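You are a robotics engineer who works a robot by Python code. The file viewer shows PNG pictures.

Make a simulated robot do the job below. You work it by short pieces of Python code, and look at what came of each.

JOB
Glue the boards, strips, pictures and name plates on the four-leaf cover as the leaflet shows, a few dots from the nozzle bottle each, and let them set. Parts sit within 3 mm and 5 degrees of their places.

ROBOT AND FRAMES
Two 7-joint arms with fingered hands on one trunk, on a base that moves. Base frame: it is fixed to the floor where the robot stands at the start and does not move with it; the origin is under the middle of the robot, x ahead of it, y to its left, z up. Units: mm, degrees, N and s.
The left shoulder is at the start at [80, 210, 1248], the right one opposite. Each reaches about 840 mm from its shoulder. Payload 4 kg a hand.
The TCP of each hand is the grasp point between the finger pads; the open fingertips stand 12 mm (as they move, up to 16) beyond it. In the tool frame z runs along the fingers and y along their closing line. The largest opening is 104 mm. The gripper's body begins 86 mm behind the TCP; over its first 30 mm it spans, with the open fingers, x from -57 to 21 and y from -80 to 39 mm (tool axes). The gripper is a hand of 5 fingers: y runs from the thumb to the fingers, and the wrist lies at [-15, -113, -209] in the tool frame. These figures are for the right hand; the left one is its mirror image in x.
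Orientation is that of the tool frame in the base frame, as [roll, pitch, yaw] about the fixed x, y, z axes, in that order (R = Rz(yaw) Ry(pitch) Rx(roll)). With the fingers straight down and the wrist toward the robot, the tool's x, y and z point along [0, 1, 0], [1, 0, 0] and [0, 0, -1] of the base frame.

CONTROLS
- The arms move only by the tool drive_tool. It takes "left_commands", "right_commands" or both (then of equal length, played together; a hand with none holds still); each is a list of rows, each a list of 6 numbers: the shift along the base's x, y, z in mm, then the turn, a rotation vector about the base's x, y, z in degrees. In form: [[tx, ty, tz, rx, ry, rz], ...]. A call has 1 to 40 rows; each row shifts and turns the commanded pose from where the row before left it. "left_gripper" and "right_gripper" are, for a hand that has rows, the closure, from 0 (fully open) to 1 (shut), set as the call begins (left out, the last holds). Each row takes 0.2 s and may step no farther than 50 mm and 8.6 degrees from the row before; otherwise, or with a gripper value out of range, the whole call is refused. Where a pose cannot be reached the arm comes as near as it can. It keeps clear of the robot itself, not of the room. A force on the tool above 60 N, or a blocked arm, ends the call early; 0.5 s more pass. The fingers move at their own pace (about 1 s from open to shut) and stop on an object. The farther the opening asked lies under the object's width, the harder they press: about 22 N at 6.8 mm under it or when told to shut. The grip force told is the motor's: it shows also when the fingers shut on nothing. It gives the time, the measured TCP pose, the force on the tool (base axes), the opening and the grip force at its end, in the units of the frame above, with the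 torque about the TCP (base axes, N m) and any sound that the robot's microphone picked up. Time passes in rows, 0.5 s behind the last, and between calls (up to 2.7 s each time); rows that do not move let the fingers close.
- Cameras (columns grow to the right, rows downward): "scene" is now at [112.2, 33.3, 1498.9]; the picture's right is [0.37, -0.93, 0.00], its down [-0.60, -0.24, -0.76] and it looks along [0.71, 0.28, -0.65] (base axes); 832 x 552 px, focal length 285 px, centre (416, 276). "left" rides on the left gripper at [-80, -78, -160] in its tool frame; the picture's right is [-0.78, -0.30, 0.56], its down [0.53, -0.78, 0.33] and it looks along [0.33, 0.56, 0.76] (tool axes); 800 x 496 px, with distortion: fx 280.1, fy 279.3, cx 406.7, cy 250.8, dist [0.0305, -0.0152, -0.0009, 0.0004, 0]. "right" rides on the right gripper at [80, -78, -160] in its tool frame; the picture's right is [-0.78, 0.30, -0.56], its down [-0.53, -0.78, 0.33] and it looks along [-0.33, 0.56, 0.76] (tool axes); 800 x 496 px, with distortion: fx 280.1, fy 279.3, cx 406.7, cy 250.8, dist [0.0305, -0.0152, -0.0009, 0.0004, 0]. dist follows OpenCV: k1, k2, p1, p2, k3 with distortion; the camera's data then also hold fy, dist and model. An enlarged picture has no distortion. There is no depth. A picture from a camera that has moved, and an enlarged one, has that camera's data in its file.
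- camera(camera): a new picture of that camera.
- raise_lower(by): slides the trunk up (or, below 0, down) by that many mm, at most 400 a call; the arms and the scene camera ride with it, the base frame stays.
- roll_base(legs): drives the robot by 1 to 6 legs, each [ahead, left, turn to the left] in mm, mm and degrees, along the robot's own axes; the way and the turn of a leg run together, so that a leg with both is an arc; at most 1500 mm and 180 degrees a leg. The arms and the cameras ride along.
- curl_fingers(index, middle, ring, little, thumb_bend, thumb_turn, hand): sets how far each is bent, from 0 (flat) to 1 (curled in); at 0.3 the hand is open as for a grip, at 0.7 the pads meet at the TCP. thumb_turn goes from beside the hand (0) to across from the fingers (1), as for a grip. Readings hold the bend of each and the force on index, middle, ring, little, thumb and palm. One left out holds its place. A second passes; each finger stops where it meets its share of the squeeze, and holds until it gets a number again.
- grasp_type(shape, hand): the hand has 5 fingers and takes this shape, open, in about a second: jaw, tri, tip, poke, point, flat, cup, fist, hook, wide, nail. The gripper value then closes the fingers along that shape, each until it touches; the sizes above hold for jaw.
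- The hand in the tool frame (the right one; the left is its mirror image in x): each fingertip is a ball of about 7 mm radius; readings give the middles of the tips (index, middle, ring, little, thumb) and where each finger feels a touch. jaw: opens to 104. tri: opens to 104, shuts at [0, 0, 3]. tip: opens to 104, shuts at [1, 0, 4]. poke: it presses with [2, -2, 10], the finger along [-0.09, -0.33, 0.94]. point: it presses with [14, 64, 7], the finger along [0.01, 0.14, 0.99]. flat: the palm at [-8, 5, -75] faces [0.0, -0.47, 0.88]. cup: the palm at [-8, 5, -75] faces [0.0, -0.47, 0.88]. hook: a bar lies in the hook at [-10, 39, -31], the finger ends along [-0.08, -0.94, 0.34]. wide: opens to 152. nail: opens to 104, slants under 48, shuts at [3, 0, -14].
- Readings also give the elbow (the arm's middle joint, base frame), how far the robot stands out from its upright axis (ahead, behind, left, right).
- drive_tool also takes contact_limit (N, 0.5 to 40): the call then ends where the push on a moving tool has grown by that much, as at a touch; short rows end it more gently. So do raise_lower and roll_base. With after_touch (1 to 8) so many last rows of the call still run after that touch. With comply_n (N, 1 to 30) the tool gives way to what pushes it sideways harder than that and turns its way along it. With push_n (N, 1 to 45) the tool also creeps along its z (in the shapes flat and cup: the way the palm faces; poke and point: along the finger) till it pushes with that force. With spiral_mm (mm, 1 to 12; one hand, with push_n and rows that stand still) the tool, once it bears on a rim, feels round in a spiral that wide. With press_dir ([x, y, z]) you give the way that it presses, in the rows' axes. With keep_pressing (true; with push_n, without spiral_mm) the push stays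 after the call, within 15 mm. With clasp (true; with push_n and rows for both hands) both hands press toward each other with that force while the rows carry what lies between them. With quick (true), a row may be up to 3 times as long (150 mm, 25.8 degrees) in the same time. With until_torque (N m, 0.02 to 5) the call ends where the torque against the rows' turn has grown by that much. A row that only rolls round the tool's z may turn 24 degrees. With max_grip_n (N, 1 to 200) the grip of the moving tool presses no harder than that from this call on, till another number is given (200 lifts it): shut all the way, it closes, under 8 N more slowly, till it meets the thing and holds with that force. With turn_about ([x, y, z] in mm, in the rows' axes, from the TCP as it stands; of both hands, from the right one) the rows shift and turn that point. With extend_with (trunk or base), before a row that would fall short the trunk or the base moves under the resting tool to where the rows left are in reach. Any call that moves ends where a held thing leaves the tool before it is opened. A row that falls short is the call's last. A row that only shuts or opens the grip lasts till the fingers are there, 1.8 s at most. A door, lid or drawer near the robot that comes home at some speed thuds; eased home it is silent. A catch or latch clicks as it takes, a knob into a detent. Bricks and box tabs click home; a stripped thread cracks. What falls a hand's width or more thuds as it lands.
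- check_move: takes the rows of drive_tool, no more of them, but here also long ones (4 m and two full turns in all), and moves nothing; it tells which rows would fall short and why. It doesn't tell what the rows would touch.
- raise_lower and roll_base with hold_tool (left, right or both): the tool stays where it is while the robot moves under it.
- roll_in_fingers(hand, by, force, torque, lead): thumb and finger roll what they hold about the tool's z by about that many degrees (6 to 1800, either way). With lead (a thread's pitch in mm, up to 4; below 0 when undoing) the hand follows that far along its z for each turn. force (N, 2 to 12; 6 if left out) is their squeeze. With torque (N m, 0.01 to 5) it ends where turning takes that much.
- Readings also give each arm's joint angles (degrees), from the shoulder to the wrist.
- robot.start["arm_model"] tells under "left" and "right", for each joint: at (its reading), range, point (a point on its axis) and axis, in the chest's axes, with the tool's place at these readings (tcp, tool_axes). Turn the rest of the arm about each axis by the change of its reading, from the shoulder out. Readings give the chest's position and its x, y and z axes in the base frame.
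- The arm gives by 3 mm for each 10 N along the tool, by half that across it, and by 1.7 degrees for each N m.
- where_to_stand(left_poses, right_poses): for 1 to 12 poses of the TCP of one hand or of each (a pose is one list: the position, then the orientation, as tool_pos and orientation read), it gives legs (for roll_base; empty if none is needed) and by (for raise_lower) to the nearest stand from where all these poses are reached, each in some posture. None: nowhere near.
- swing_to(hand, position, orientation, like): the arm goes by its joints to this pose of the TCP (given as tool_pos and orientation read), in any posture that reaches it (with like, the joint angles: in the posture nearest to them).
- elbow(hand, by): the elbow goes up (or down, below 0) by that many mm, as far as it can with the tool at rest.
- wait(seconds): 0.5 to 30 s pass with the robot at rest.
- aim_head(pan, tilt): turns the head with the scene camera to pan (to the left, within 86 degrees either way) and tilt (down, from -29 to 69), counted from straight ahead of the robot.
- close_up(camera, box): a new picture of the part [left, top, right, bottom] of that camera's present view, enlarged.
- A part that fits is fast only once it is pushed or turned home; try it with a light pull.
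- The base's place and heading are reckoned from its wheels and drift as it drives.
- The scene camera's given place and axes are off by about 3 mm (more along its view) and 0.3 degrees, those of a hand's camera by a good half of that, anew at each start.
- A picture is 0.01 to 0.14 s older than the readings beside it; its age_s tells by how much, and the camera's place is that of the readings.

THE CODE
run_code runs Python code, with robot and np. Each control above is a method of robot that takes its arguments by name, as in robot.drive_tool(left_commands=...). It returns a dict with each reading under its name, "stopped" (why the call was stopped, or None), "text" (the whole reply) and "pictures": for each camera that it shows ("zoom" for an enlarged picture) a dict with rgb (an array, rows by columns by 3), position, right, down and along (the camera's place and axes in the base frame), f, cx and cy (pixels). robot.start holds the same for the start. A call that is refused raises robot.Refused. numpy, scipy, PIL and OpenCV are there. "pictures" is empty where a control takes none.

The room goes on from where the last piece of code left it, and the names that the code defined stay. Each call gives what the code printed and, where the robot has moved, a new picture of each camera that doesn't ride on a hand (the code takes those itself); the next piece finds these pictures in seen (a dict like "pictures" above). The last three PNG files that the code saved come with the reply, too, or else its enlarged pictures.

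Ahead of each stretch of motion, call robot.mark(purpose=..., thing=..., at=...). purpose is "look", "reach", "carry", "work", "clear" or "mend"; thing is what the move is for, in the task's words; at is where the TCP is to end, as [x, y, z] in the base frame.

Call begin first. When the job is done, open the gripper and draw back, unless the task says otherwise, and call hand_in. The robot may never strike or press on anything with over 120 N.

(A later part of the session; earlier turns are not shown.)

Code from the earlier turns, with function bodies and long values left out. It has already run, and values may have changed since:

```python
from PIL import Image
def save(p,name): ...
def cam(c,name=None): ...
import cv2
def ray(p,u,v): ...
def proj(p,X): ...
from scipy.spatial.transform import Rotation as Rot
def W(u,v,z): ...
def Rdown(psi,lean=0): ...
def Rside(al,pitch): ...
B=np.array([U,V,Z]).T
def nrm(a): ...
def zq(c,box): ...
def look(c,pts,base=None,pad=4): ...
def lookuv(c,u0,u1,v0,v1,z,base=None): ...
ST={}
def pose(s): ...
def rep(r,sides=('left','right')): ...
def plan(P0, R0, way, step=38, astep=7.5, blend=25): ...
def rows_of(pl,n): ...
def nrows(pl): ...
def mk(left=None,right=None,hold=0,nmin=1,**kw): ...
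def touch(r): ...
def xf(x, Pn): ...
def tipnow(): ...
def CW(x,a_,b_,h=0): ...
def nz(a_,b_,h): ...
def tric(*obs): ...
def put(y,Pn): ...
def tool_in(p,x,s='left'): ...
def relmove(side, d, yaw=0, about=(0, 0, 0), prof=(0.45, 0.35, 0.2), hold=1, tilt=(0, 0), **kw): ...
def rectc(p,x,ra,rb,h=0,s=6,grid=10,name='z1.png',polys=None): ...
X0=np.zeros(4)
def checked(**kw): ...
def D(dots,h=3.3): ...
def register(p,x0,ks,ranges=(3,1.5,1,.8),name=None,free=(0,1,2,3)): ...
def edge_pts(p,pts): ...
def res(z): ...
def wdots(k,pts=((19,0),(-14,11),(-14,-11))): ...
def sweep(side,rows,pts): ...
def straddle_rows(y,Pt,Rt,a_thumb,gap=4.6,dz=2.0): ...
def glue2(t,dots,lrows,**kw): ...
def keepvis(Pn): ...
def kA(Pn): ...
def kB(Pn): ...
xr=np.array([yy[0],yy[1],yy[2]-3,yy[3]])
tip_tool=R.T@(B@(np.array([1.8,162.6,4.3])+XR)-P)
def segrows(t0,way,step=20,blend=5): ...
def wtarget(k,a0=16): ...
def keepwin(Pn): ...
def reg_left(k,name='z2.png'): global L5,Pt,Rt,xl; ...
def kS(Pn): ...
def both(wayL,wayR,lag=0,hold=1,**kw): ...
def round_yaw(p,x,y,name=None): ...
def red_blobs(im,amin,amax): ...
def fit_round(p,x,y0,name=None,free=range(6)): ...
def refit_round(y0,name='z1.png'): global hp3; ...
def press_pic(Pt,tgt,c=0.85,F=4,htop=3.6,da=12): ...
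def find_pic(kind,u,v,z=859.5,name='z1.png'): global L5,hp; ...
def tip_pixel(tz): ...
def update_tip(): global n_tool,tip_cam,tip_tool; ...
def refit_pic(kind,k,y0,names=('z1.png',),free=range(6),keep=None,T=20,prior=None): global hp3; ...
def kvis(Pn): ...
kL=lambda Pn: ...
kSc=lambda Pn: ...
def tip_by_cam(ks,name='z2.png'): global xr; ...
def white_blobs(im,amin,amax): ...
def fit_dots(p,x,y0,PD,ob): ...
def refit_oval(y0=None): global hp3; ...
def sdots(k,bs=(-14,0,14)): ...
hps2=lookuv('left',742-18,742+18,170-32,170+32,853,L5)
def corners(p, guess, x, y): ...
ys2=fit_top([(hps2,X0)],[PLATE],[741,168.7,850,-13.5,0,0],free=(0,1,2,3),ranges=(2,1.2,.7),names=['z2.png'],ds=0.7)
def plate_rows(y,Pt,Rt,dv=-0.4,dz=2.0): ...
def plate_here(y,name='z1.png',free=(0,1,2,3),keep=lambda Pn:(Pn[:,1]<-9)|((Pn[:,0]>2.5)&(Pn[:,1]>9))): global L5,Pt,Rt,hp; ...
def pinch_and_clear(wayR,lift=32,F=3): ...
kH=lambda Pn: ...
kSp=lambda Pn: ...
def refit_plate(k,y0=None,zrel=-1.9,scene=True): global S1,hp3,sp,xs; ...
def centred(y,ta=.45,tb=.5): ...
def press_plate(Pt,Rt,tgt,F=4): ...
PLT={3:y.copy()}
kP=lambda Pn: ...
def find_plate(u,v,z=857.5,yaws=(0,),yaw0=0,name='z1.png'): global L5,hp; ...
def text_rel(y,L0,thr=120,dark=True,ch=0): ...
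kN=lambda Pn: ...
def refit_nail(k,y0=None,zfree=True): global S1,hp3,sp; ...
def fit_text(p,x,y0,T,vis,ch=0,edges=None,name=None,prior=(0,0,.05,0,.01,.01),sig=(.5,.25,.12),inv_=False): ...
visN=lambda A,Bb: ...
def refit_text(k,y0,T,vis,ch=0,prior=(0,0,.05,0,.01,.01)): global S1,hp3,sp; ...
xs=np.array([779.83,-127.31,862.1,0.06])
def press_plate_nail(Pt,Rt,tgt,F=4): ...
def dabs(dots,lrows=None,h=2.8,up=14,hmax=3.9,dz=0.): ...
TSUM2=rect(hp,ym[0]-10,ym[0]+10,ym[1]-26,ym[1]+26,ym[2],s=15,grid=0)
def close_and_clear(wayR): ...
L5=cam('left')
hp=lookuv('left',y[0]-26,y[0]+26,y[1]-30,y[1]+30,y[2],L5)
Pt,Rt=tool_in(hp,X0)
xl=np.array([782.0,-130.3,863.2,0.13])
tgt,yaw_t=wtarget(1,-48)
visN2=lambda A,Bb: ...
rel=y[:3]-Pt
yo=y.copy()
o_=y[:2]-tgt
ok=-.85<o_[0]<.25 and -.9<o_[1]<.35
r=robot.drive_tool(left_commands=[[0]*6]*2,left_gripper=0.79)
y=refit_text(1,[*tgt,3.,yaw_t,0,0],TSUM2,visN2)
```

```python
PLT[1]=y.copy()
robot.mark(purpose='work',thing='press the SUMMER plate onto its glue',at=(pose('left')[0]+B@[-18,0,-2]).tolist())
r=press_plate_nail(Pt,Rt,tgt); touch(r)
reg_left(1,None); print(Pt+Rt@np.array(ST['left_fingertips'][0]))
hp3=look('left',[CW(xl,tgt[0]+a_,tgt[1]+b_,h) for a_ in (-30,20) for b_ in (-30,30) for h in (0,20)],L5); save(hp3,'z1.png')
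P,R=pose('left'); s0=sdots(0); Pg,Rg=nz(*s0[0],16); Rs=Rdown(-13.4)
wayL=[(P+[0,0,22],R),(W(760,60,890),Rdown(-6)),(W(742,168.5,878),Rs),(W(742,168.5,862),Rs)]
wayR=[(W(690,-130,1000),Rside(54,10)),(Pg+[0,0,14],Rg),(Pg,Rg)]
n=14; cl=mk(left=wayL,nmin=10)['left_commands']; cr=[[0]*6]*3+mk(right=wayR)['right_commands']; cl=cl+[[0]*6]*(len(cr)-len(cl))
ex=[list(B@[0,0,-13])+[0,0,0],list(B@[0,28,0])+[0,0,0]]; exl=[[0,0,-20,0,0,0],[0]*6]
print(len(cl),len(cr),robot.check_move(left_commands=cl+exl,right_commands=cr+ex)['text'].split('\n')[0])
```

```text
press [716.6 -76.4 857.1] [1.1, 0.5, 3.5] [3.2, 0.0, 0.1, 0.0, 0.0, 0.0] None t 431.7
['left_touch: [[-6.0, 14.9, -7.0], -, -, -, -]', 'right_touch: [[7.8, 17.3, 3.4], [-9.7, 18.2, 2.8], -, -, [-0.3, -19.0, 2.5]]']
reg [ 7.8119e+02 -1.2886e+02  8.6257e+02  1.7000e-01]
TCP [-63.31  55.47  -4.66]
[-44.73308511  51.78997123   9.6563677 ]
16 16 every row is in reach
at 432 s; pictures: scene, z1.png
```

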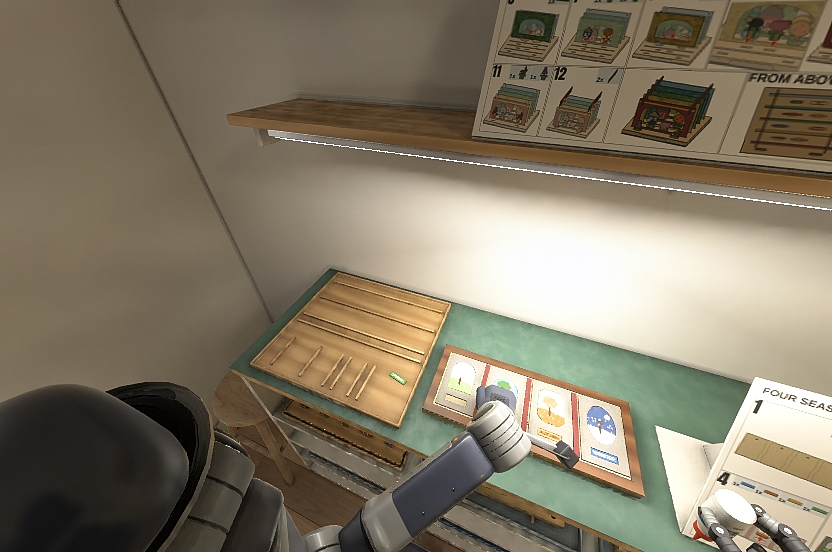

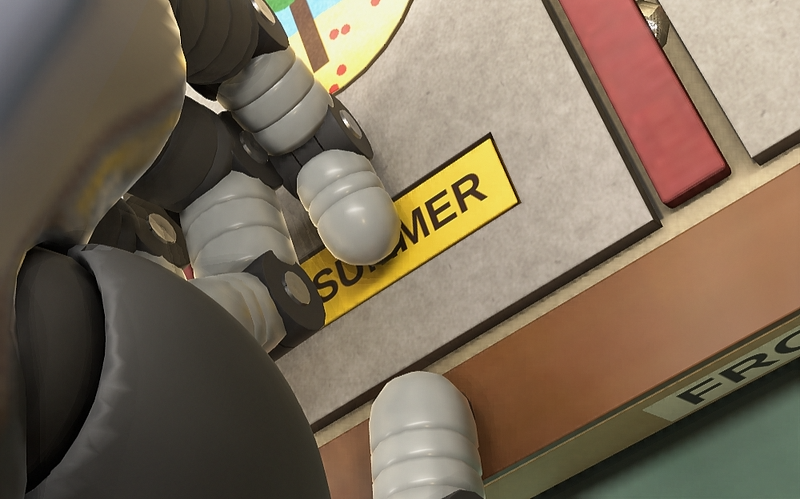

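```python
Lp=sweep('left',cl+exl,[[-80,-78,-160],[-40,-60,-130],[0,-40,-100],[15,-113,-209],[0,0,-40]]); Rp=sweep('right',cr+ex,[[36,-1,0],[0,-1,0],[-40,-1,0],tip_tool])
dist=np.linalg.norm(Lp[:,:,None]-Rp[:,None],axis=3); print(dist.min((0,2)).round(0))
assert dist.min()>85
robot.mark(purpose='reach',thing='SPRING name plate; nozzle to its slot',at=W(742,168.5,862).tolist())
r=robot.drive_tool(left_commands=cl+[[0]*6],right_commands=cr+[[0]*6],left_gripper=0.775); rep(r)
y,Pt,Rt=find_plate(741.3,168.5,850,yaw0=-13.4)
def templ(p,x,y):
    aa=10-(np.arange(300)+.5)/15; bb=26-(np.arange(780)+.5)/15; A,Bb=np.meshgrid(aa,bb,indexing='ij')
    q=proj(p,xf(x,put(y,np.c_[A.ravel(),Bb.ravel(),np.zeros(A.size)]))).reshape(300,780,2).astype(np.float32)
    return cv2.remap(np.asarray(p['rgb']).astype(np.uint8),q[...,0]-.5,q[...,1]-.5,cv2.INTER_CUBIC)
TSPR=templ(hps2,X0,ys2); Image.fromarray(TSPR).save('z3.png')
yt=fit_text(hp,X0,y,TSPR,lambda A,Bb:(Bb<3)|(A>1.5),prior=(0,0,.02,0,2,2)); print(Pt-yt[:3])
tz2=zq('right',[455,335,515,385]); save(tz2,'z2.png'); print(tip_pixel(tz2),tipnow())
```

```text
[114. 119. 141. 204. 135.]
t 436.2 stopped: None 
  left uvz [742.3 167.1 862.1] ori [-179.6, 0.2, 86.3] F [-0.1, -0.3, -1.1] w 22.6 gf 0.1 ff [0.1, 0.0, 0.1, 0.1, 0.0, 0.0]
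     tips [[-2.7, 19.3, -12.8], [9.6, -4.1, -47.5], [24.8, -6.8, -54.9], [35.7, -8.1, -61.9], [-3.0, -20.4, -15.4]] q [-40, 2, 49, 110, 12, -77, -22]
  right uvz [741.8  16.4 966.1] ori [-179.5, -82.0, 75.3] F [0.1, 0.6, -1.3] w 33.0 gf 4.9 ff [2.1, 2.2, 0.0, 0.0, 4.2, 0.1]
     tips [[7.3, 21.1, 3.3], [-8.6, 21.2, 4.4], [-24.4, -5.6, -63.8], [-36.5, -5.8, -69.2], [-0.7, -25.1, 3.2]] q [-11, -15, -18, 104, -7, -6, 87]
top fit [741.55, 170.16, 849.78, -13.68, 0.0, 0.0] n [113] inl 113 med 0.01
TCP [742.66 169.7  860.55] [ 1.11 -0.47 10.77] hand yaw -13.21
text fit [741.75, 170.31, 849.38, -13.5, 0.02, -0.01] res 0.07
[ 0.90270001 -0.61378099 11.16641078]
[371.130242   217.23408771] [-46.6 138.9  17.8]
at 436 s; pictures: scene, z1.png, z3.png, z2.png
```

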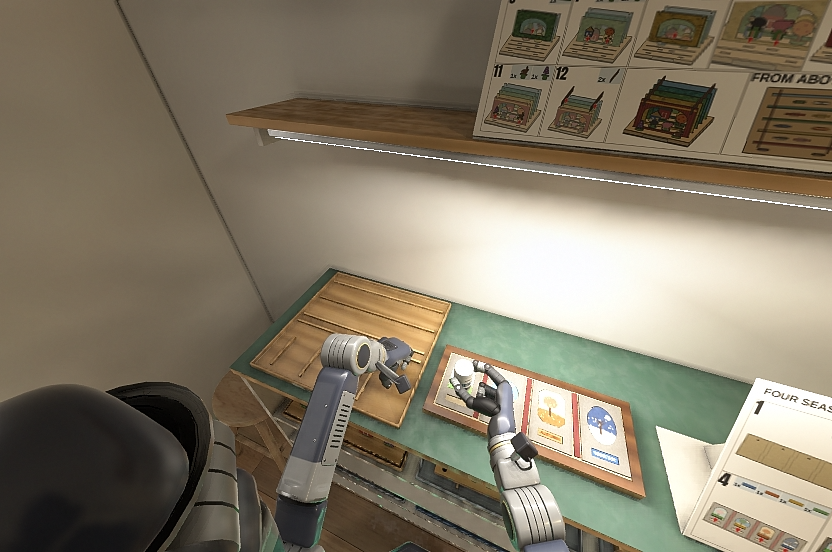

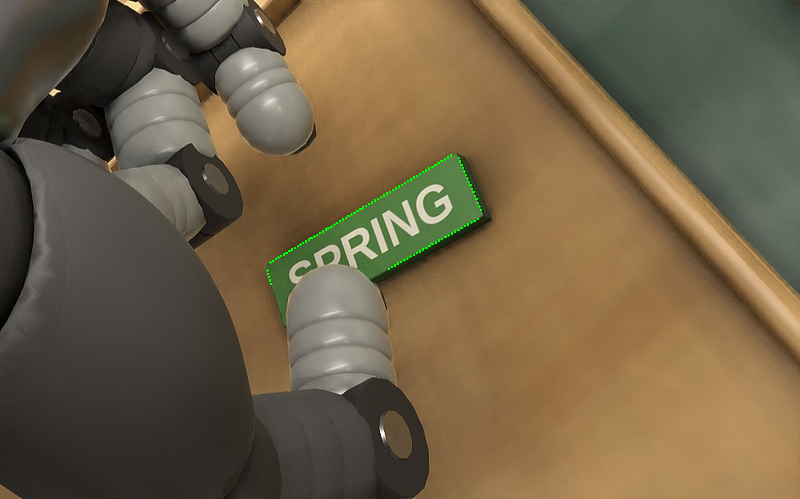

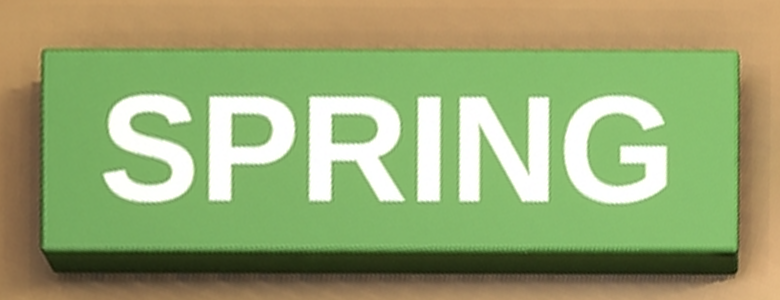

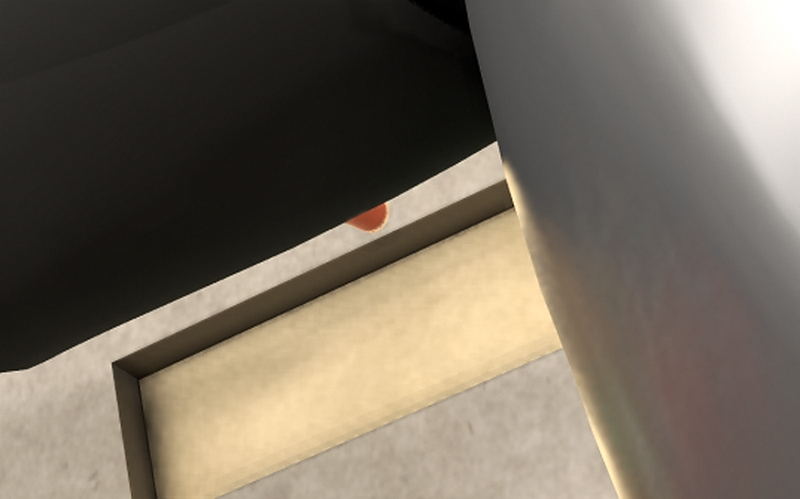

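```python
update_tip(); t,t2=tip_by_cam([0,1,2,3])
ym=(y+yt)/2; Rp_=Rot.from_euler('z',ym[3],degrees=True)
d=np.array([*(ym[:2]+Rp_.apply([.6,-.8,0])[:2]),ym[2]-6.5])-Pt; print(d)
pl=plan(np.zeros(3),np.eye(3),[(np.array(w,float),np.eye(3)) for w in [(d[0],d[1],-7),d]],step=7,blend=3); rr=rows_of(pl,nrows(pl)); rr[:,:3]=rr[:,:3]@B.T; lr=rr.tolist()
dd=[(a_-.5,b_) for a_,b_ in D(s0,3)]; print(np.round(dd,1).tolist())
robot.mark(purpose='work',thing='three glue dots in the spring slot; left nails astride the SPRING plate',at=nz(*dd[-1],3)[0].tolist())
r=dabs(dd,lr,dz=0.2+np.clip(t[2]-t2[2],-.8,.8)*.5); print(r['left_wrist_force'],r['left_finger forces'])
L5=cam('left'); hp=lookuv('left',y[0]-26,y[0]+26,y[1]-30,y[1]+30,y[2],L5); Pt,Rt=tool_in(hp,X0)
y=fit_text(hp,X0,ym,TSPR,lambda A,Bb:Bb<19,prior=(0,0,.02,0,2,2),name='z1.png',sig=(1.2,.6,.25,.12)); print(Rt.T@(y[:3]-Pt))
hl=look('left',[CW(xl,a_,b_,0) for a_ in (-70,-25) for b_ in (120,180)],L5); save(hl,'z2.png')
tz2=zq('right',[455,335,535,425]); save(tz2,'z3.png')
```

```text
tip px [371. 217.] shift [-0.1 -1.7  6.4] now [-46.5 139.9  17.7]
top fit [781.93, -129.21, 868.55, 0.19, 0.0, 0.0] n [83, 485] inl 540 med 0.07
tip cam [-47.7 141.   17.2] reading [-46.5 139.9  17.7]
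[ -0.6091506   -0.37848591 -17.46607496]
[[-48.3, 136.5], [-48.4, 150.5], [-48.4, 164.5]]
dab [-49.3        137.3          4.26090302]  437.4
   -> [-47.7        138.1          0.76090302]
dab [-50.         148.1          4.56090302]  439.1
   -> [-50.6        147.6         -0.93909698]
dab [-48.4        165.1          5.16090302]  441.5
   -> [-47.9        166.           2.06090302]
[1.5, 1.1, 3.1, 0.0, 3.0, 0.1]
[-0.4, 0.1, -0.2] [0.0, 0.0, 0.1, 0.1, 0.0, 0.0]
text fit [742.7, 170.06, 849.93, -13.38, 0.01, -0.02] res 0.066
[ 0.61658638 -0.15999462 -6.37191371]
at 442 s; pictures: scene, z1.png, z2.png, z3.png
```

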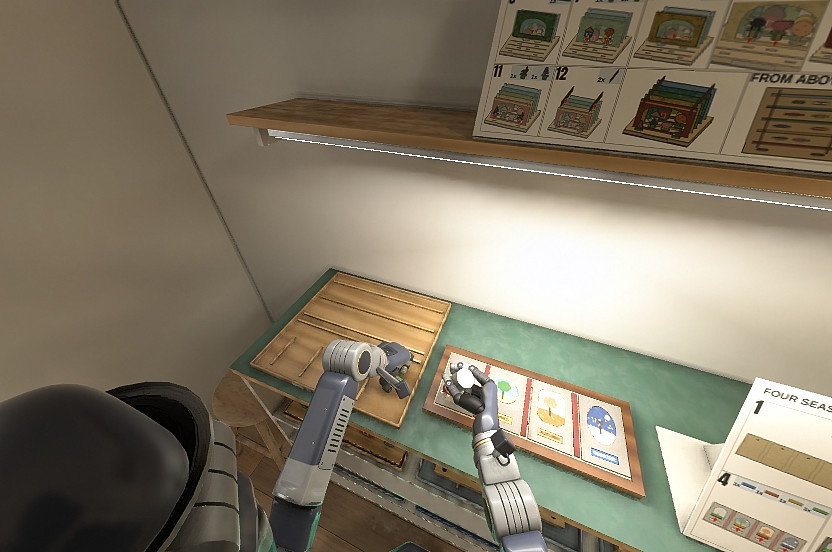

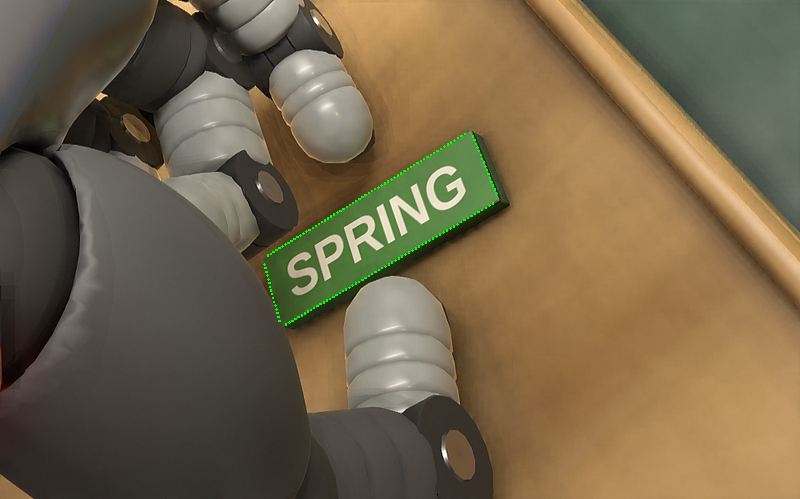

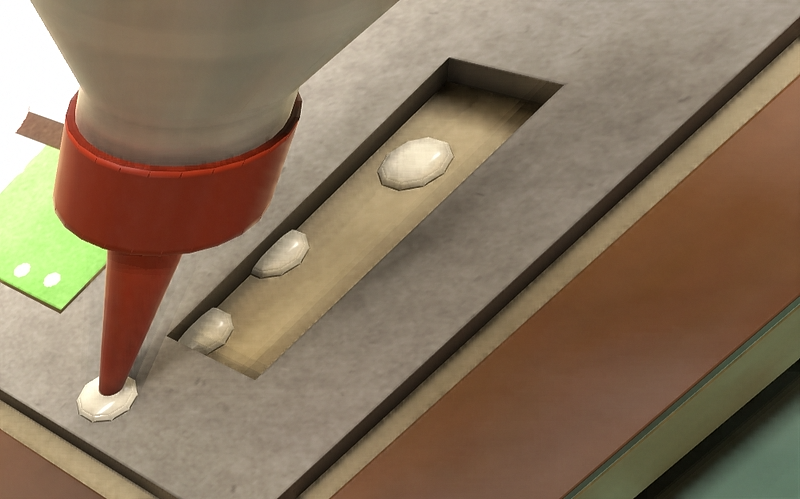

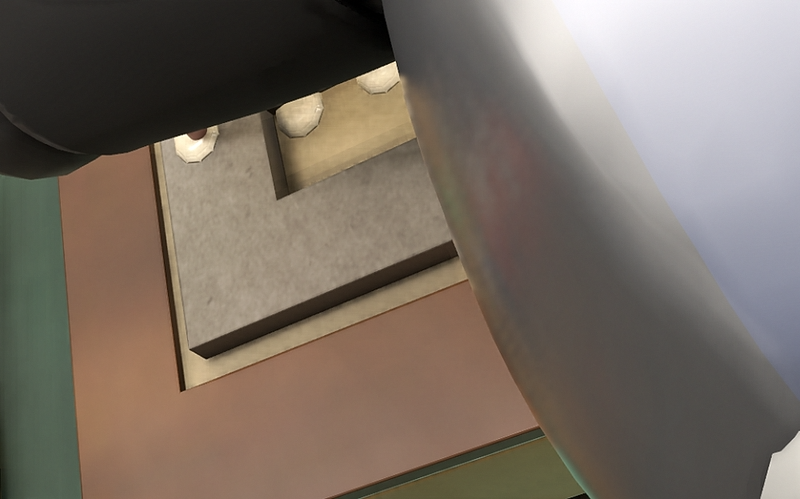

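```python
rep(r); touch(r); print(ST['right_bend'])
R5=cam('right','z1.png'); save(L5,'z2.png'); S1=cam('scene'); sp=look('scene',[CW(xs,a_,b_,h) for a_ in (-90,0) for b_ in (120,210) for h in (0,130)],S1); save(sp,'z3.png')
```

```text
t 442.0 stopped: None 
  left uvz [741.5 167.5 843.3] ori [-179.6, 0.1, 86.3] F [-0.4, 0.1, -0.2] w 22.6 gf 0.1 ff [0.0, 0.0, 0.1, 0.1, 0.0, 0.0]
     tips [[-2.7, 19.3, -12.8], [9.6, -4.1, -47.5], [24.8, -6.8, -54.9], [35.7, -8.1, -61.9], [-3.0, -20.4, -15.4]] q [-40, 0, 48, 107, 14, -73, -21]
  right uvz [740.6  42.3 950.5] ori [-178.9, -82.1, 74.7] F [-0.6, -1.4, 2.5] w 15.6 gf 4.9 ff [1.5, 1.1, 3.1, 0.0, 3.0, 0.1]
     tips [[7.8, 12.1, 2.7], [-8.2, 12.9, 3.3], [-25.5, -6.2, -64.6], [-36.9, -7.2, -69.2], [0.9, -13.5, 2.3]] q [8, -15, -38, 99, -13, -3, 90]
['right_touch: [[10.2, 19.9, -25.5], [-10.8, 8.7, -1.2], [-25.8, -0.1, -40.9], -, [-1.3, -16.4, -20.6]]']
[0.67, 0.66, 1.0, 1.0, 0.63, 1.0]
at 442 s; pictures: z1.png, z2.png, z3.png
```

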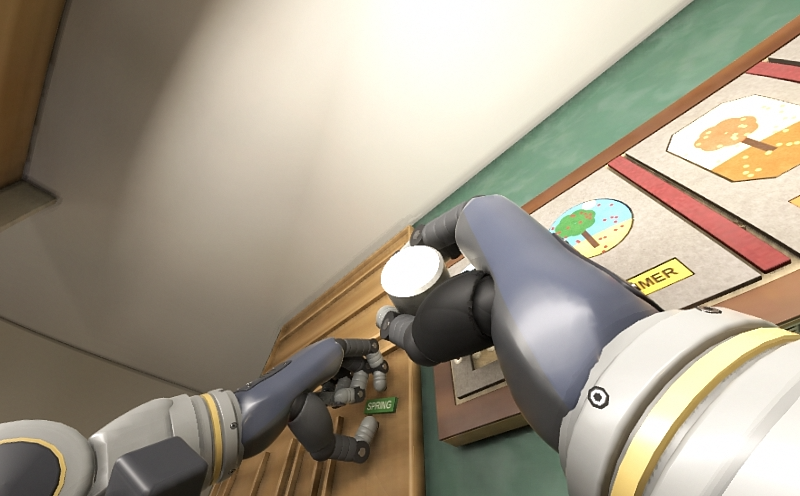

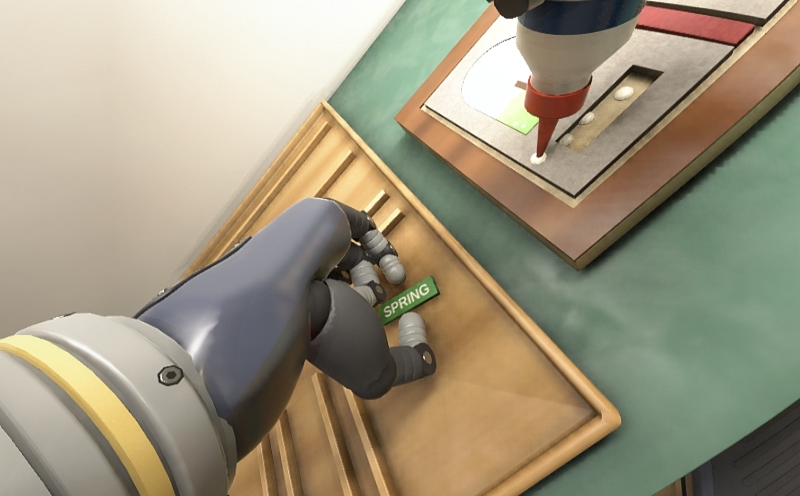

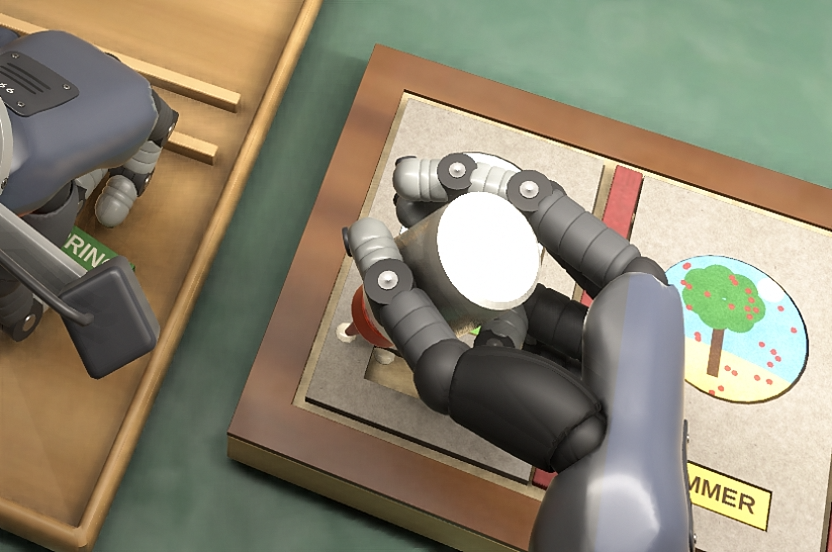

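```python
rz=zq('right',[365,225,465,345]); save(rz,'z1.png')
def disc_centre(p,seed):
    im=np.asarray(p['rgb']).astype(float); m=(im.min(2)>235).astype(np.uint8); n,lab,stt,cen=cv2.connectedComponentsWithStats(cv2.morphologyEx(m,cv2.MORPH_OPEN,np.ones((7,7),np.uint8))); k=lab[seed[1],seed[0]]; return cen[k]+.5
fr=proj(rz,ray(R5,412,272)[0]+200*ray(R5,412,272)[1])[0]; c1=disc_centre(rz,(int(fr[0]),int(fr[1]))); c2=disc_centre(sp,(487,250)); print(c1,c2)
t,_=tip_by_cam([0,1,2,3]); foot,e=tric((rz,xr,c1),(sp,xs,c2)); print('foot',foot.round(1),e)
hp2=look('left',[CW(xl,a_,b_,0) for a_ in (-75,75) for b_ in (195,100)],L5); xl=register(hp2,xl,[0],name='z3.png')
tipc,e=tric((hl,xl,(110,392)),(tz2,xr,(196,136))); print('tip',tipc.round(1),e, np.linalg.norm(tipc-foot))
Pc,Rc=tool_in(rz,xr,'right'); f_t=Rc.T@(foot-Pc); t_t=Rc.T@(tipc-Pc); print(f_t.round(1),t_t.round(1),nrm(t_t-f_t))
rectc(hl,xl,(-70,-25),(120,195),0,9,5,'z2.png')
```

```text
[377.09065986 190.62135234] [487.66745978 248.48243825]
top fit [782.08, -129.34, 868.1, 0.02, 0.0, 0.0] n [37, 421] inl 422 med 0.09
tip cam [-48.  165.7   3.4] reading [-47.9 166.    2.1]
foot [-52.1 140.3 110.4] [0.3, 0.3]
reg [ 7.8244e+02 -1.2934e+02  8.6268e+02  2.8000e-01]
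tip [-41.7 185.4   4.5] [0.0, 0.0] 115.58302839026977
[ 19.5   3.  -34.7] [-79.1  -5.4  25. ] [-0.85284921 -0.0728372   0.51705219]
at 442 s; pictures: z1.png, z3.png, z2.png
```

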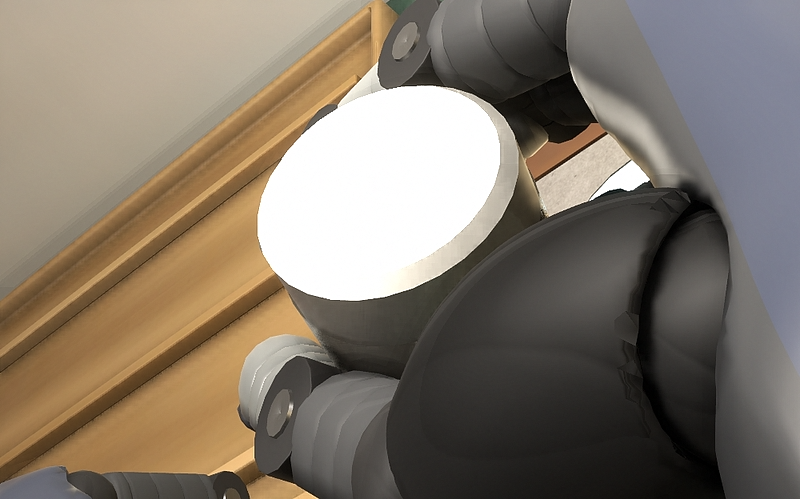

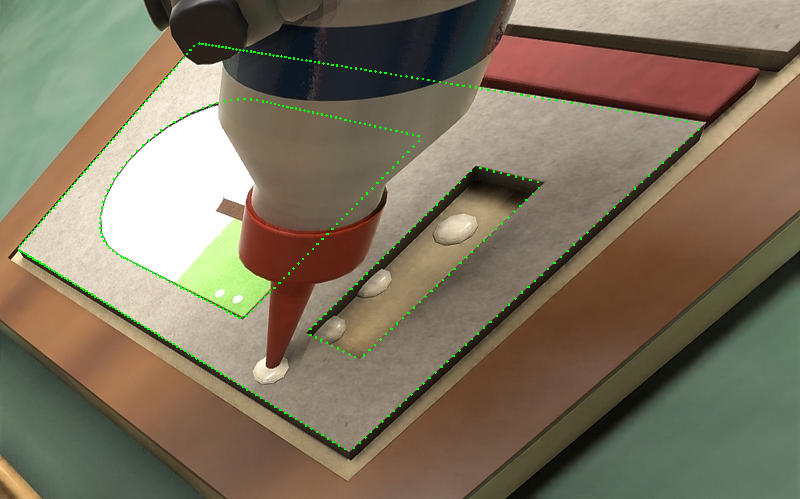

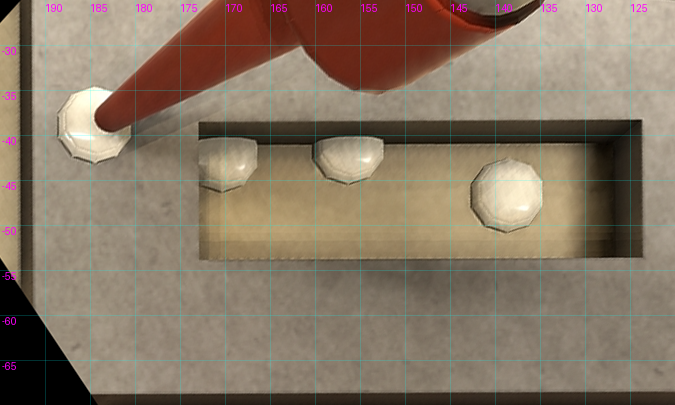

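```python
robot.mark(purpose='mend',thing='nozzle off the board and over the middle of the spring slot',at=(pose('right')[0]+B@[-6,-34,13]).tolist())
r=robot.drive_tool(right_commands=[[0,0,6,0,0,0],[0,0,7,0,0,0],list(B@[-2,-12,2])+[0,0,0],list(B@[-2.5,-14,0])+[0,0,0],list(B@[-1.5,-8,0])+[0,0,0],[0]*6]); rep(r,['right']); touch(r)
L5=cam('left'); hl=look('left',[CW(xl,a_,b_,h) for a_ in (-70,-25) for b_ in (120,190) for h in (0,25)],L5); save(hl,'z1.png')
tz2=zq('right',[425,325,525,425]); save(tz2,'z2.png')
S1=cam('scene'); sp=look('scene',[CW(xs,a_,b_,h) for a_ in (-90,0) for b_ in (90,200) for h in (0,130)],S1); save(sp,'z3.png')
```

```text
t 443.6 stopped: None 
  right uvz [734.8   7.5 965.4] ori [-178.9, -82.1, 74.6] F [0.2, -0.3, -0.9] w 15.0 gf 5.4 ff [1.2, 1.3, 4.4, 0.1, 3.6, 0.0]
     tips [[7.8, 12.1, 2.7], [-8.2, 12.9, 3.3], [-25.4, -5.0, -64.7], [-36.9, -7.2, -69.2], [-0.6, -12.7, 1.9]] q [-16, -16, -13, 105, -2, -5, 84]
['right_touch: [[8.9, 18.9, -24.7], [-11.5, 8.2, -1.4], [-25.9, 1.4, -40.9], -, [-2.5, -15.6, -19.0]]']
at 444 s; pictures: scene, z1.png, z2.png, z3.png
```

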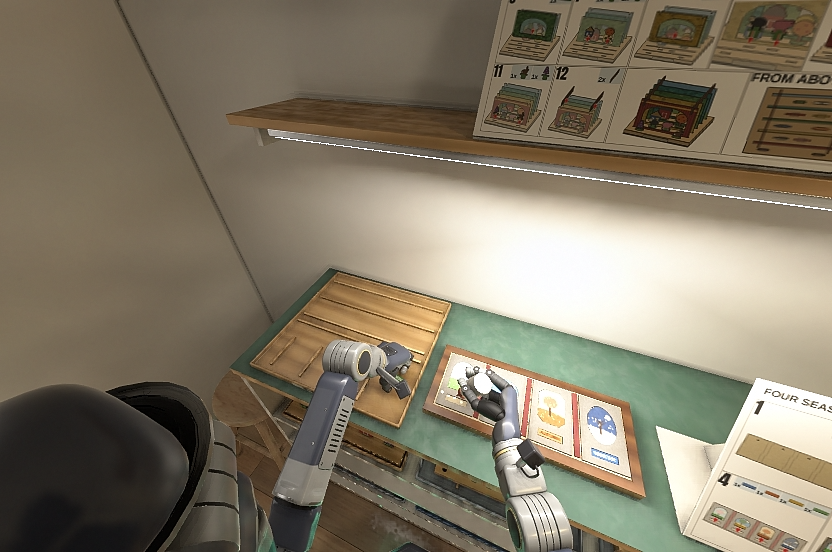

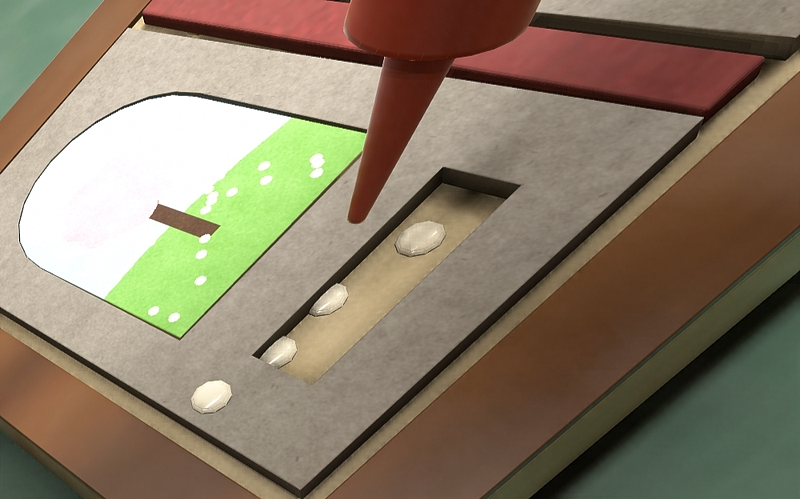

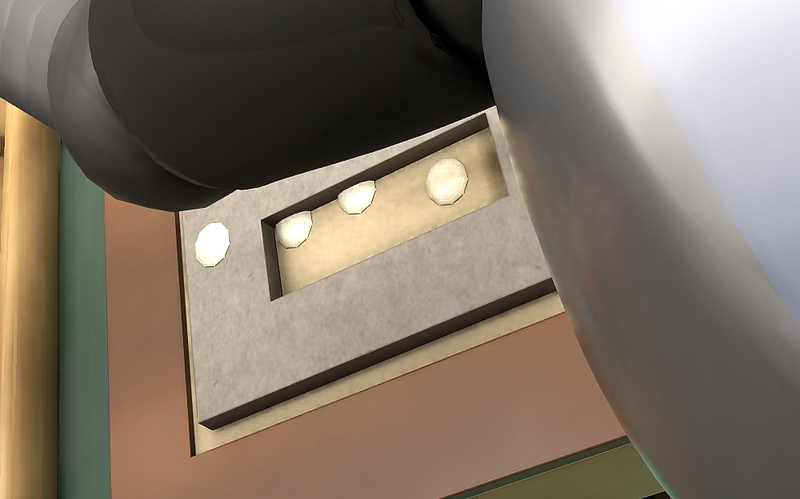

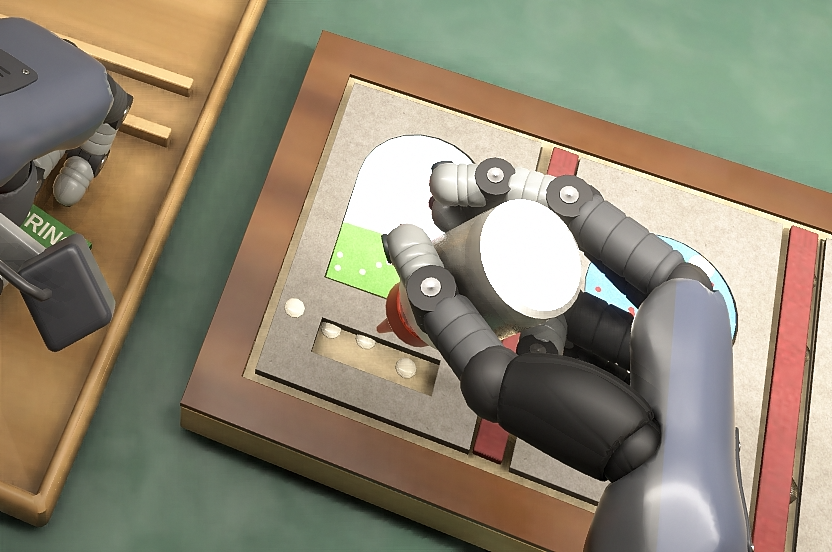

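```python
tipc,e=tric((hl,xl,(356,219)),(sp,xs,(380,328))); print(tipc.round(1),e)
d=np.array([-49.0,148.3,3.2])-tipc; print(d)
assert np.hypot(d[0],d[1])<10
rows=[list(B@[d[0]*.7,d[1]*.7,d[2]*.25])+[0,0,0],list(B@[d[0]*.3,d[1]*.3,d[2]*.4])+[0,0,0],[0,0,d[2]*.35,0,0,0],[0]*6,[0]*6]
robot.mark(purpose='work',thing='fourth glue dot in the spring slot',at=(pose('right')[0]+B@d).tolist())
r=robot.drive_tool(right_commands=rows); rep(r,['right']); touch(r)
L5=cam('left'); hl=look('left',[CW(xl,a_,b_,h) for a_ in (-70,-25) for b_ in (120,190) for h in (0,25)],L5); save(hl,'z1.png')
S1=cam('scene'); sp=look('scene',[CW(xs,a_,b_,h) for a_ in (-70,-25) for b_ in (120,190) for h in (0,25)],S1); save(sp,'z3.png')
```

```text
[-44.5 151.2  17.3] [0.2, 0.2]
[ -4.52660209  -2.86795175 -14.14666788]
t 444.7 stopped: None 
  right uvz [729.4   5.2 949.8] ori [-178.9, -82.1, 74.7] F [0.0, 0.3, -0.7] w 14.9 gf 5.1 ff [1.5, 0.9, 3.0, 0.0, 2.9, 0.0]
     tips [[7.8, 12.1, 2.7], [-8.9, 12.5, 3.4], [-25.4, -5.0, -64.7], [-37.6, -5.9, -70.5], [-0.6, -12.7, 1.9]] q [-17, -18, -12, 103, -2, -2, 84]
['right_touch: [[9.1, 18.8, -25.1], [-12.0, 8.8, -1.2], [-26.9, 2.7, -40.6], -, [-0.7, -16.0, -18.5]]']
at 445 s; pictures: scene, z1.png, z3.png
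```

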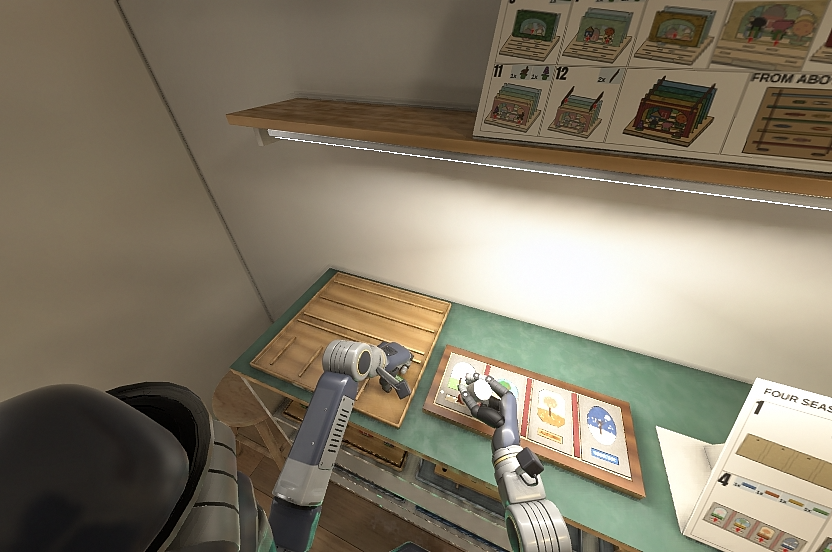

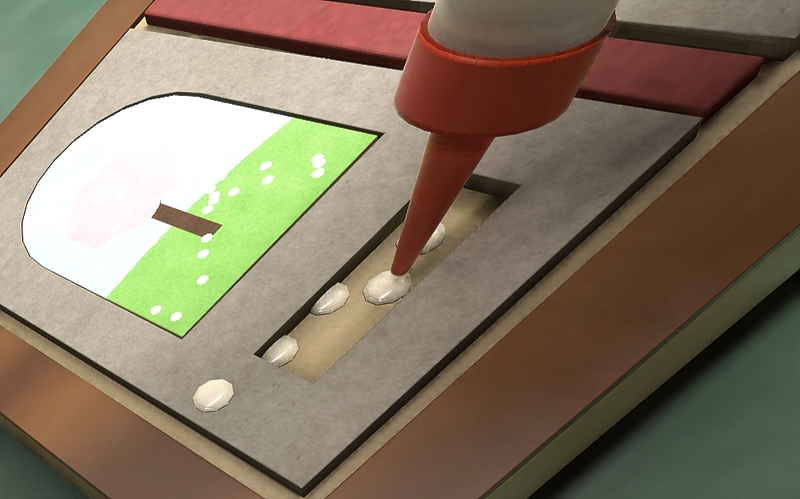

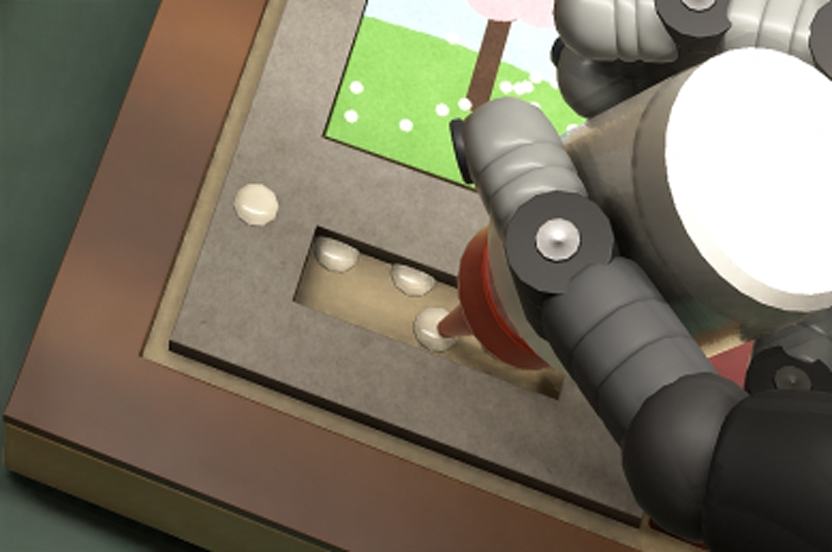

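```python
P,R=pose('right'); wayR=[(P+[0,0,34],R),(W(680,-205,1000),Rside(48,9))]
robot.mark(purpose='clear',thing='bottle out of the way',at=wayR[-1][0].tolist())
r=checked(right=wayR,step=32); touch(r)
robot.mark(purpose='reach',thing='grip the SPRING plate with the nails',at=(pose('left')[0]-[0,0,4]).tolist())
r=robot.drive_tool(left_commands=[[0,0,-1.2,0,0,0]]+[[0]*6]*4,push_n=3); rep(r,['left']); touch(r)
L5=cam('left'); hp=lookuv('left',y[0]-26,y[0]+26,y[1]-30,y[1]+30,y[2],L5); Pt,Rt=tool_in(hp,X0)
y=fit_text(hp,X0,y,TSPR,lambda A,Bb:Bb<19,prior=(0,0,.02,0,2,2),name='z1.png',sig=(1.2,.6,.25,.12)); print(Rt.T@(y[:3]-Pt))
S1=cam('scene'); sp=look('scene',[CW(xs,a_,b_,hh) for a_ in (-75,-20) for b_ in (115,195) for hh in (0,10)],S1); rectc(sp,xs,(-75,-20),(115,195),0,8,10,'z2.png')
```

```text
t 447.2 stopped: None 
  right uvz [ 680.3 -204.8 1000.8] ori [-179.3, -81.0, 56.9] F [0.1, -0.1, -0.9] w 12.0 gf 5.0 ff [2.3, 1.1, 0.0, 0.0, 4.0, 0.0]
     tips [[9.0, 11.8, 3.6], [-8.9, 12.0, 5.1], [-25.4, -5.0, -64.7], [-37.6, -5.9, -70.5], [-0.6, -12.7, 1.9]] q [-25, -48, 17, 125, 11, 4, 86]
['right_touch: [[10.2, 18.9, -25.2], [-11.8, 9.0, -1.0], -, -, [-0.2, -17.1, -20.5]]']
t 448.4 stopped: None 
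  left uvz [741.  168.1 840.2] ori [-179.9, 0.2, 86.3] F [0.8, -0.8, 1.8] w 23.2 gf 0.0 ff [2.1, 0.0, 0.0, 0.0, 0.1, 0.0]
     tips [[-0.7, 19.5, -13.6], [9.6, -4.1, -47.5], [24.8, -6.8, -54.9], [35.7, -8.1, -61.9], [-3.0, -20.4, -15.4]] q [-40, -1, 48, 106, 14, -71, -21]
['left_touch: [[-6.2, 14.5, -7.1], -, -, -, -]', 'right_touch: [[8.7, 19.1, -23.7], [-11.6, 9.1, -1.8], [-26.0, 2.7, -39.7], -, [-0.3, -16.6, -19.7]]']
text fit [742.15, 169.33, 850.1, -13.47, 0.02, -0.01] res 0.066
[  0.96112203  -0.64402159 -11.03224948]
at 448 s; pictures: scene, z1.png, z2.png
```

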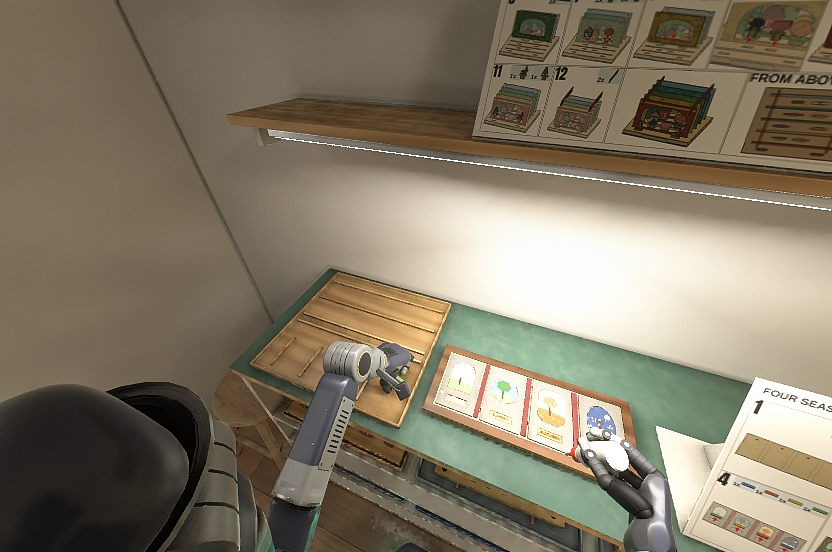

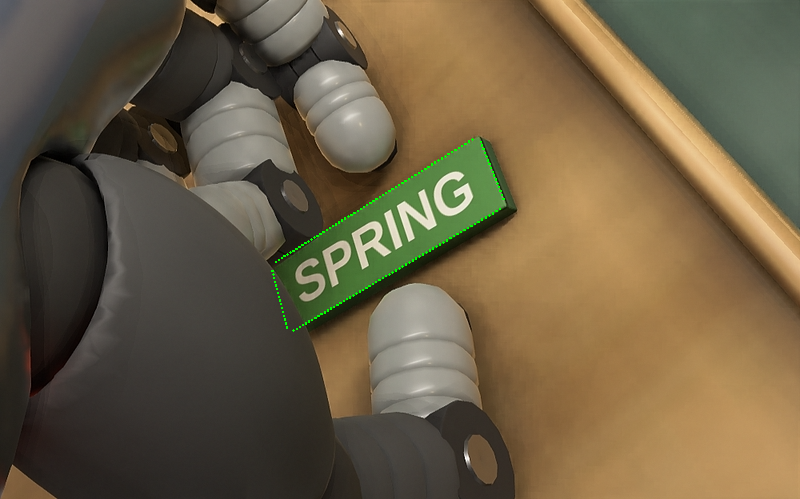

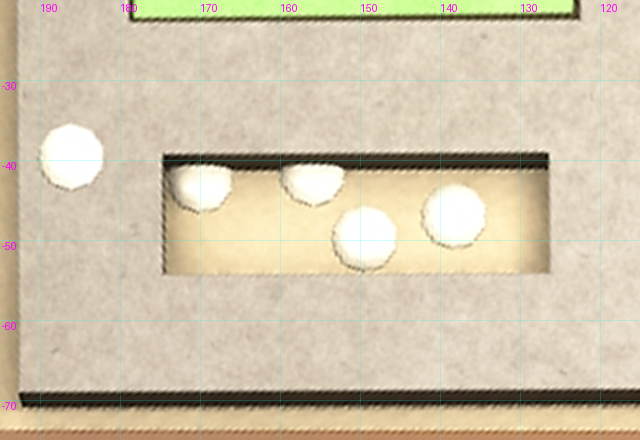

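```python
r=robot.drive_tool(left_commands=[[0]*6]*7,left_gripper=1.0,max_grip_n=5,push_n=3.5); rep(r,['left']); touch(r)
L5=cam('left'); hp=lookuv('left',y[0]-26,y[0]+26,y[1]-30,y[1]+30,y[2],L5); Pt,Rt=tool_in(hp,X0)
y=fit_text(hp,X0,[y[0]-1.5,y[1]+.3,*y[2:]],TSPR,visN2,prior=(0,0,.05,0,.1,.1),name='z1.png',sig=(1.2,.6,.25,.12)); print(Rt.T@(y[:3]-Pt))
```

```text
t 450.6 stopped: None 
  left uvz [740.9 168.  839.8] ori [-179.8, 0.2, 86.4] F [0.3, 1.5, 2.9] w 8.8 gf 4.6 ff [6.4, 0.1, 0.0, 0.1, 4.1, 0.1]
     tips [[-3.9, 10.1, -14.5], [9.0, -2.5, -56.0], [24.8, -6.0, -62.5], [36.6, -7.1, -68.1], [-2.7, -14.3, -15.1]] q [-40, -1, 48, 106, 14, -71, -21]
['left_touch: [[-2.1, 7.7, -7.7], -, -, -, [-1.1, -8.8, -8.2]]', 'right_touch: [[8.6, 18.3, -24.1], [-12.6, 9.3, -1.0], [-26.4, 3.2, -39.0], -, [-0.5, -16.4, -19.6]]']
text fit [739.63, 170.1, 849.7, -14.49, 0.38, -0.63] res 0.14
[  1.35528742  -3.2034391  -10.9881642 ]
at 451 s; pictures: scene, z1.png
```

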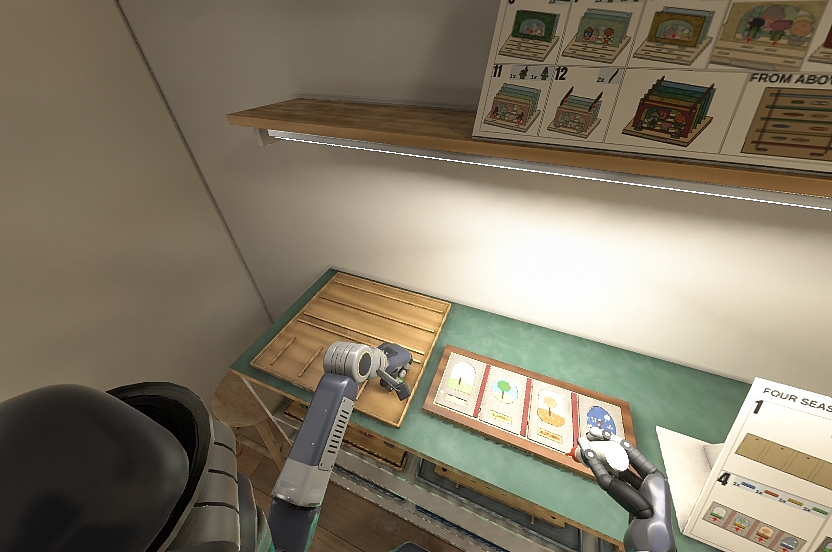

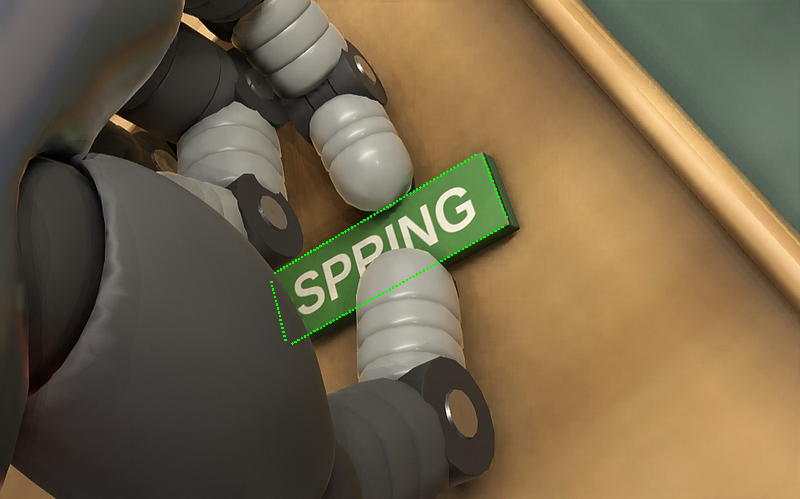

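```python
relT=Rt.T@(y[:3]-Pt); xl=np.array([782.0,-130.2,863.1,0.13])
tgt,yaw_t=wtarget(0,-48); P,R=pose('left'); Rz_=Rot.from_euler('z',yaw_t+.1-y[3]-.3,degrees=True).as_matrix(); Rl=Rz_@R; rel=Rz_@Rt@relT
Pd=W(xl[0]+tgt[0]-rel[0]-.5,xl[1]+tgt[1]-rel[1]-.5,xl[2]+1.5)
robot.mark(purpose='carry',thing='SPRING plate into its slot',at=(Pd-[0,0,4]).tolist())
Rm=Rot.from_euler('z',8,degrees=True).as_matrix()@R
c=mk(left=[(P+[0,0,14],R),(W(741,100,857),Rm),(Pd+[0,0,-9],Rl),(Pd-[0,0,16],Rl)],step=30,hold=1)['left_commands']
rows=[[0,0,8,0,0,0]]*2+c; tx=robot.check_move(left_commands=rows)['text'].split('\n')[0]; print(len(rows),tx)
print(sweep('left',rows,[relT+[-23,0,3]]).round(0).reshape(-1,3).tolist())
assert 'every row' in tx
r=robot.drive_tool(left_commands=rows); rep(r,['left']); touch(r)
if not r['stopped']: y=refit_text(0,lambda Pt:[*(Pt+rel),yaw_t,0,0],TSPR,visN2)
```

```text
10 every row is in reach
[[733.0, 148.0, 856.0], [733.0, 148.0, 864.0], [733.0, 143.0, 875.0], [734.0, 116.0, 879.0], [735.0, 86.0, 880.0], [735.0, 56.0, 881.0], [735.0, 26.0, 880.0], [734.0, 4.0, 879.0], [734.0, -3.0, 873.0], [734.0, -3.0, 873.0]]
t 453.1 stopped: None 
  left uvz [736.8  17.5 862. ] ori [-179.6, 0.5, 100.7] F [0.0, -0.3, -0.6] w 8.5 gf 5.3 ff [4.1, 0.0, 0.0, 0.0, 4.1, 0.0]
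     tips [[-3.9, 10.1, -14.5], [9.5, -2.1, -56.7], [24.8, -6.0, -62.5], [36.1, -6.9, -68.9], [-2.7, -14.3, -15.1]] q [-57, 6, 29, 105, -19, -78, 27]
['left_touch: [[-0.3, 5.5, -9.1], -, -, -, [0.1, -8.7, -7.8]]', 'right_touch: [[10.2, 19.2, -24.4], [-10.7, 9.2, -0.4], [-26.2, 1.7, -40.3], -, [-1.2, -16.8, -19.6]]']
reg [ 7.8070e+02 -1.3032e+02  8.6245e+02  2.6000e-01]
TCP [-42.57 148.96  -1.57]
text fit [-45.77, 150.22, 9.34, -0.36, 1.7, -0.28] res 0.124
  off [ 2.23 -0.08] yaw -0.66 rel [-3.21  1.26 10.9 ]
at 453 s; pictures: scene, z3.png, z1.png, z2.png
```

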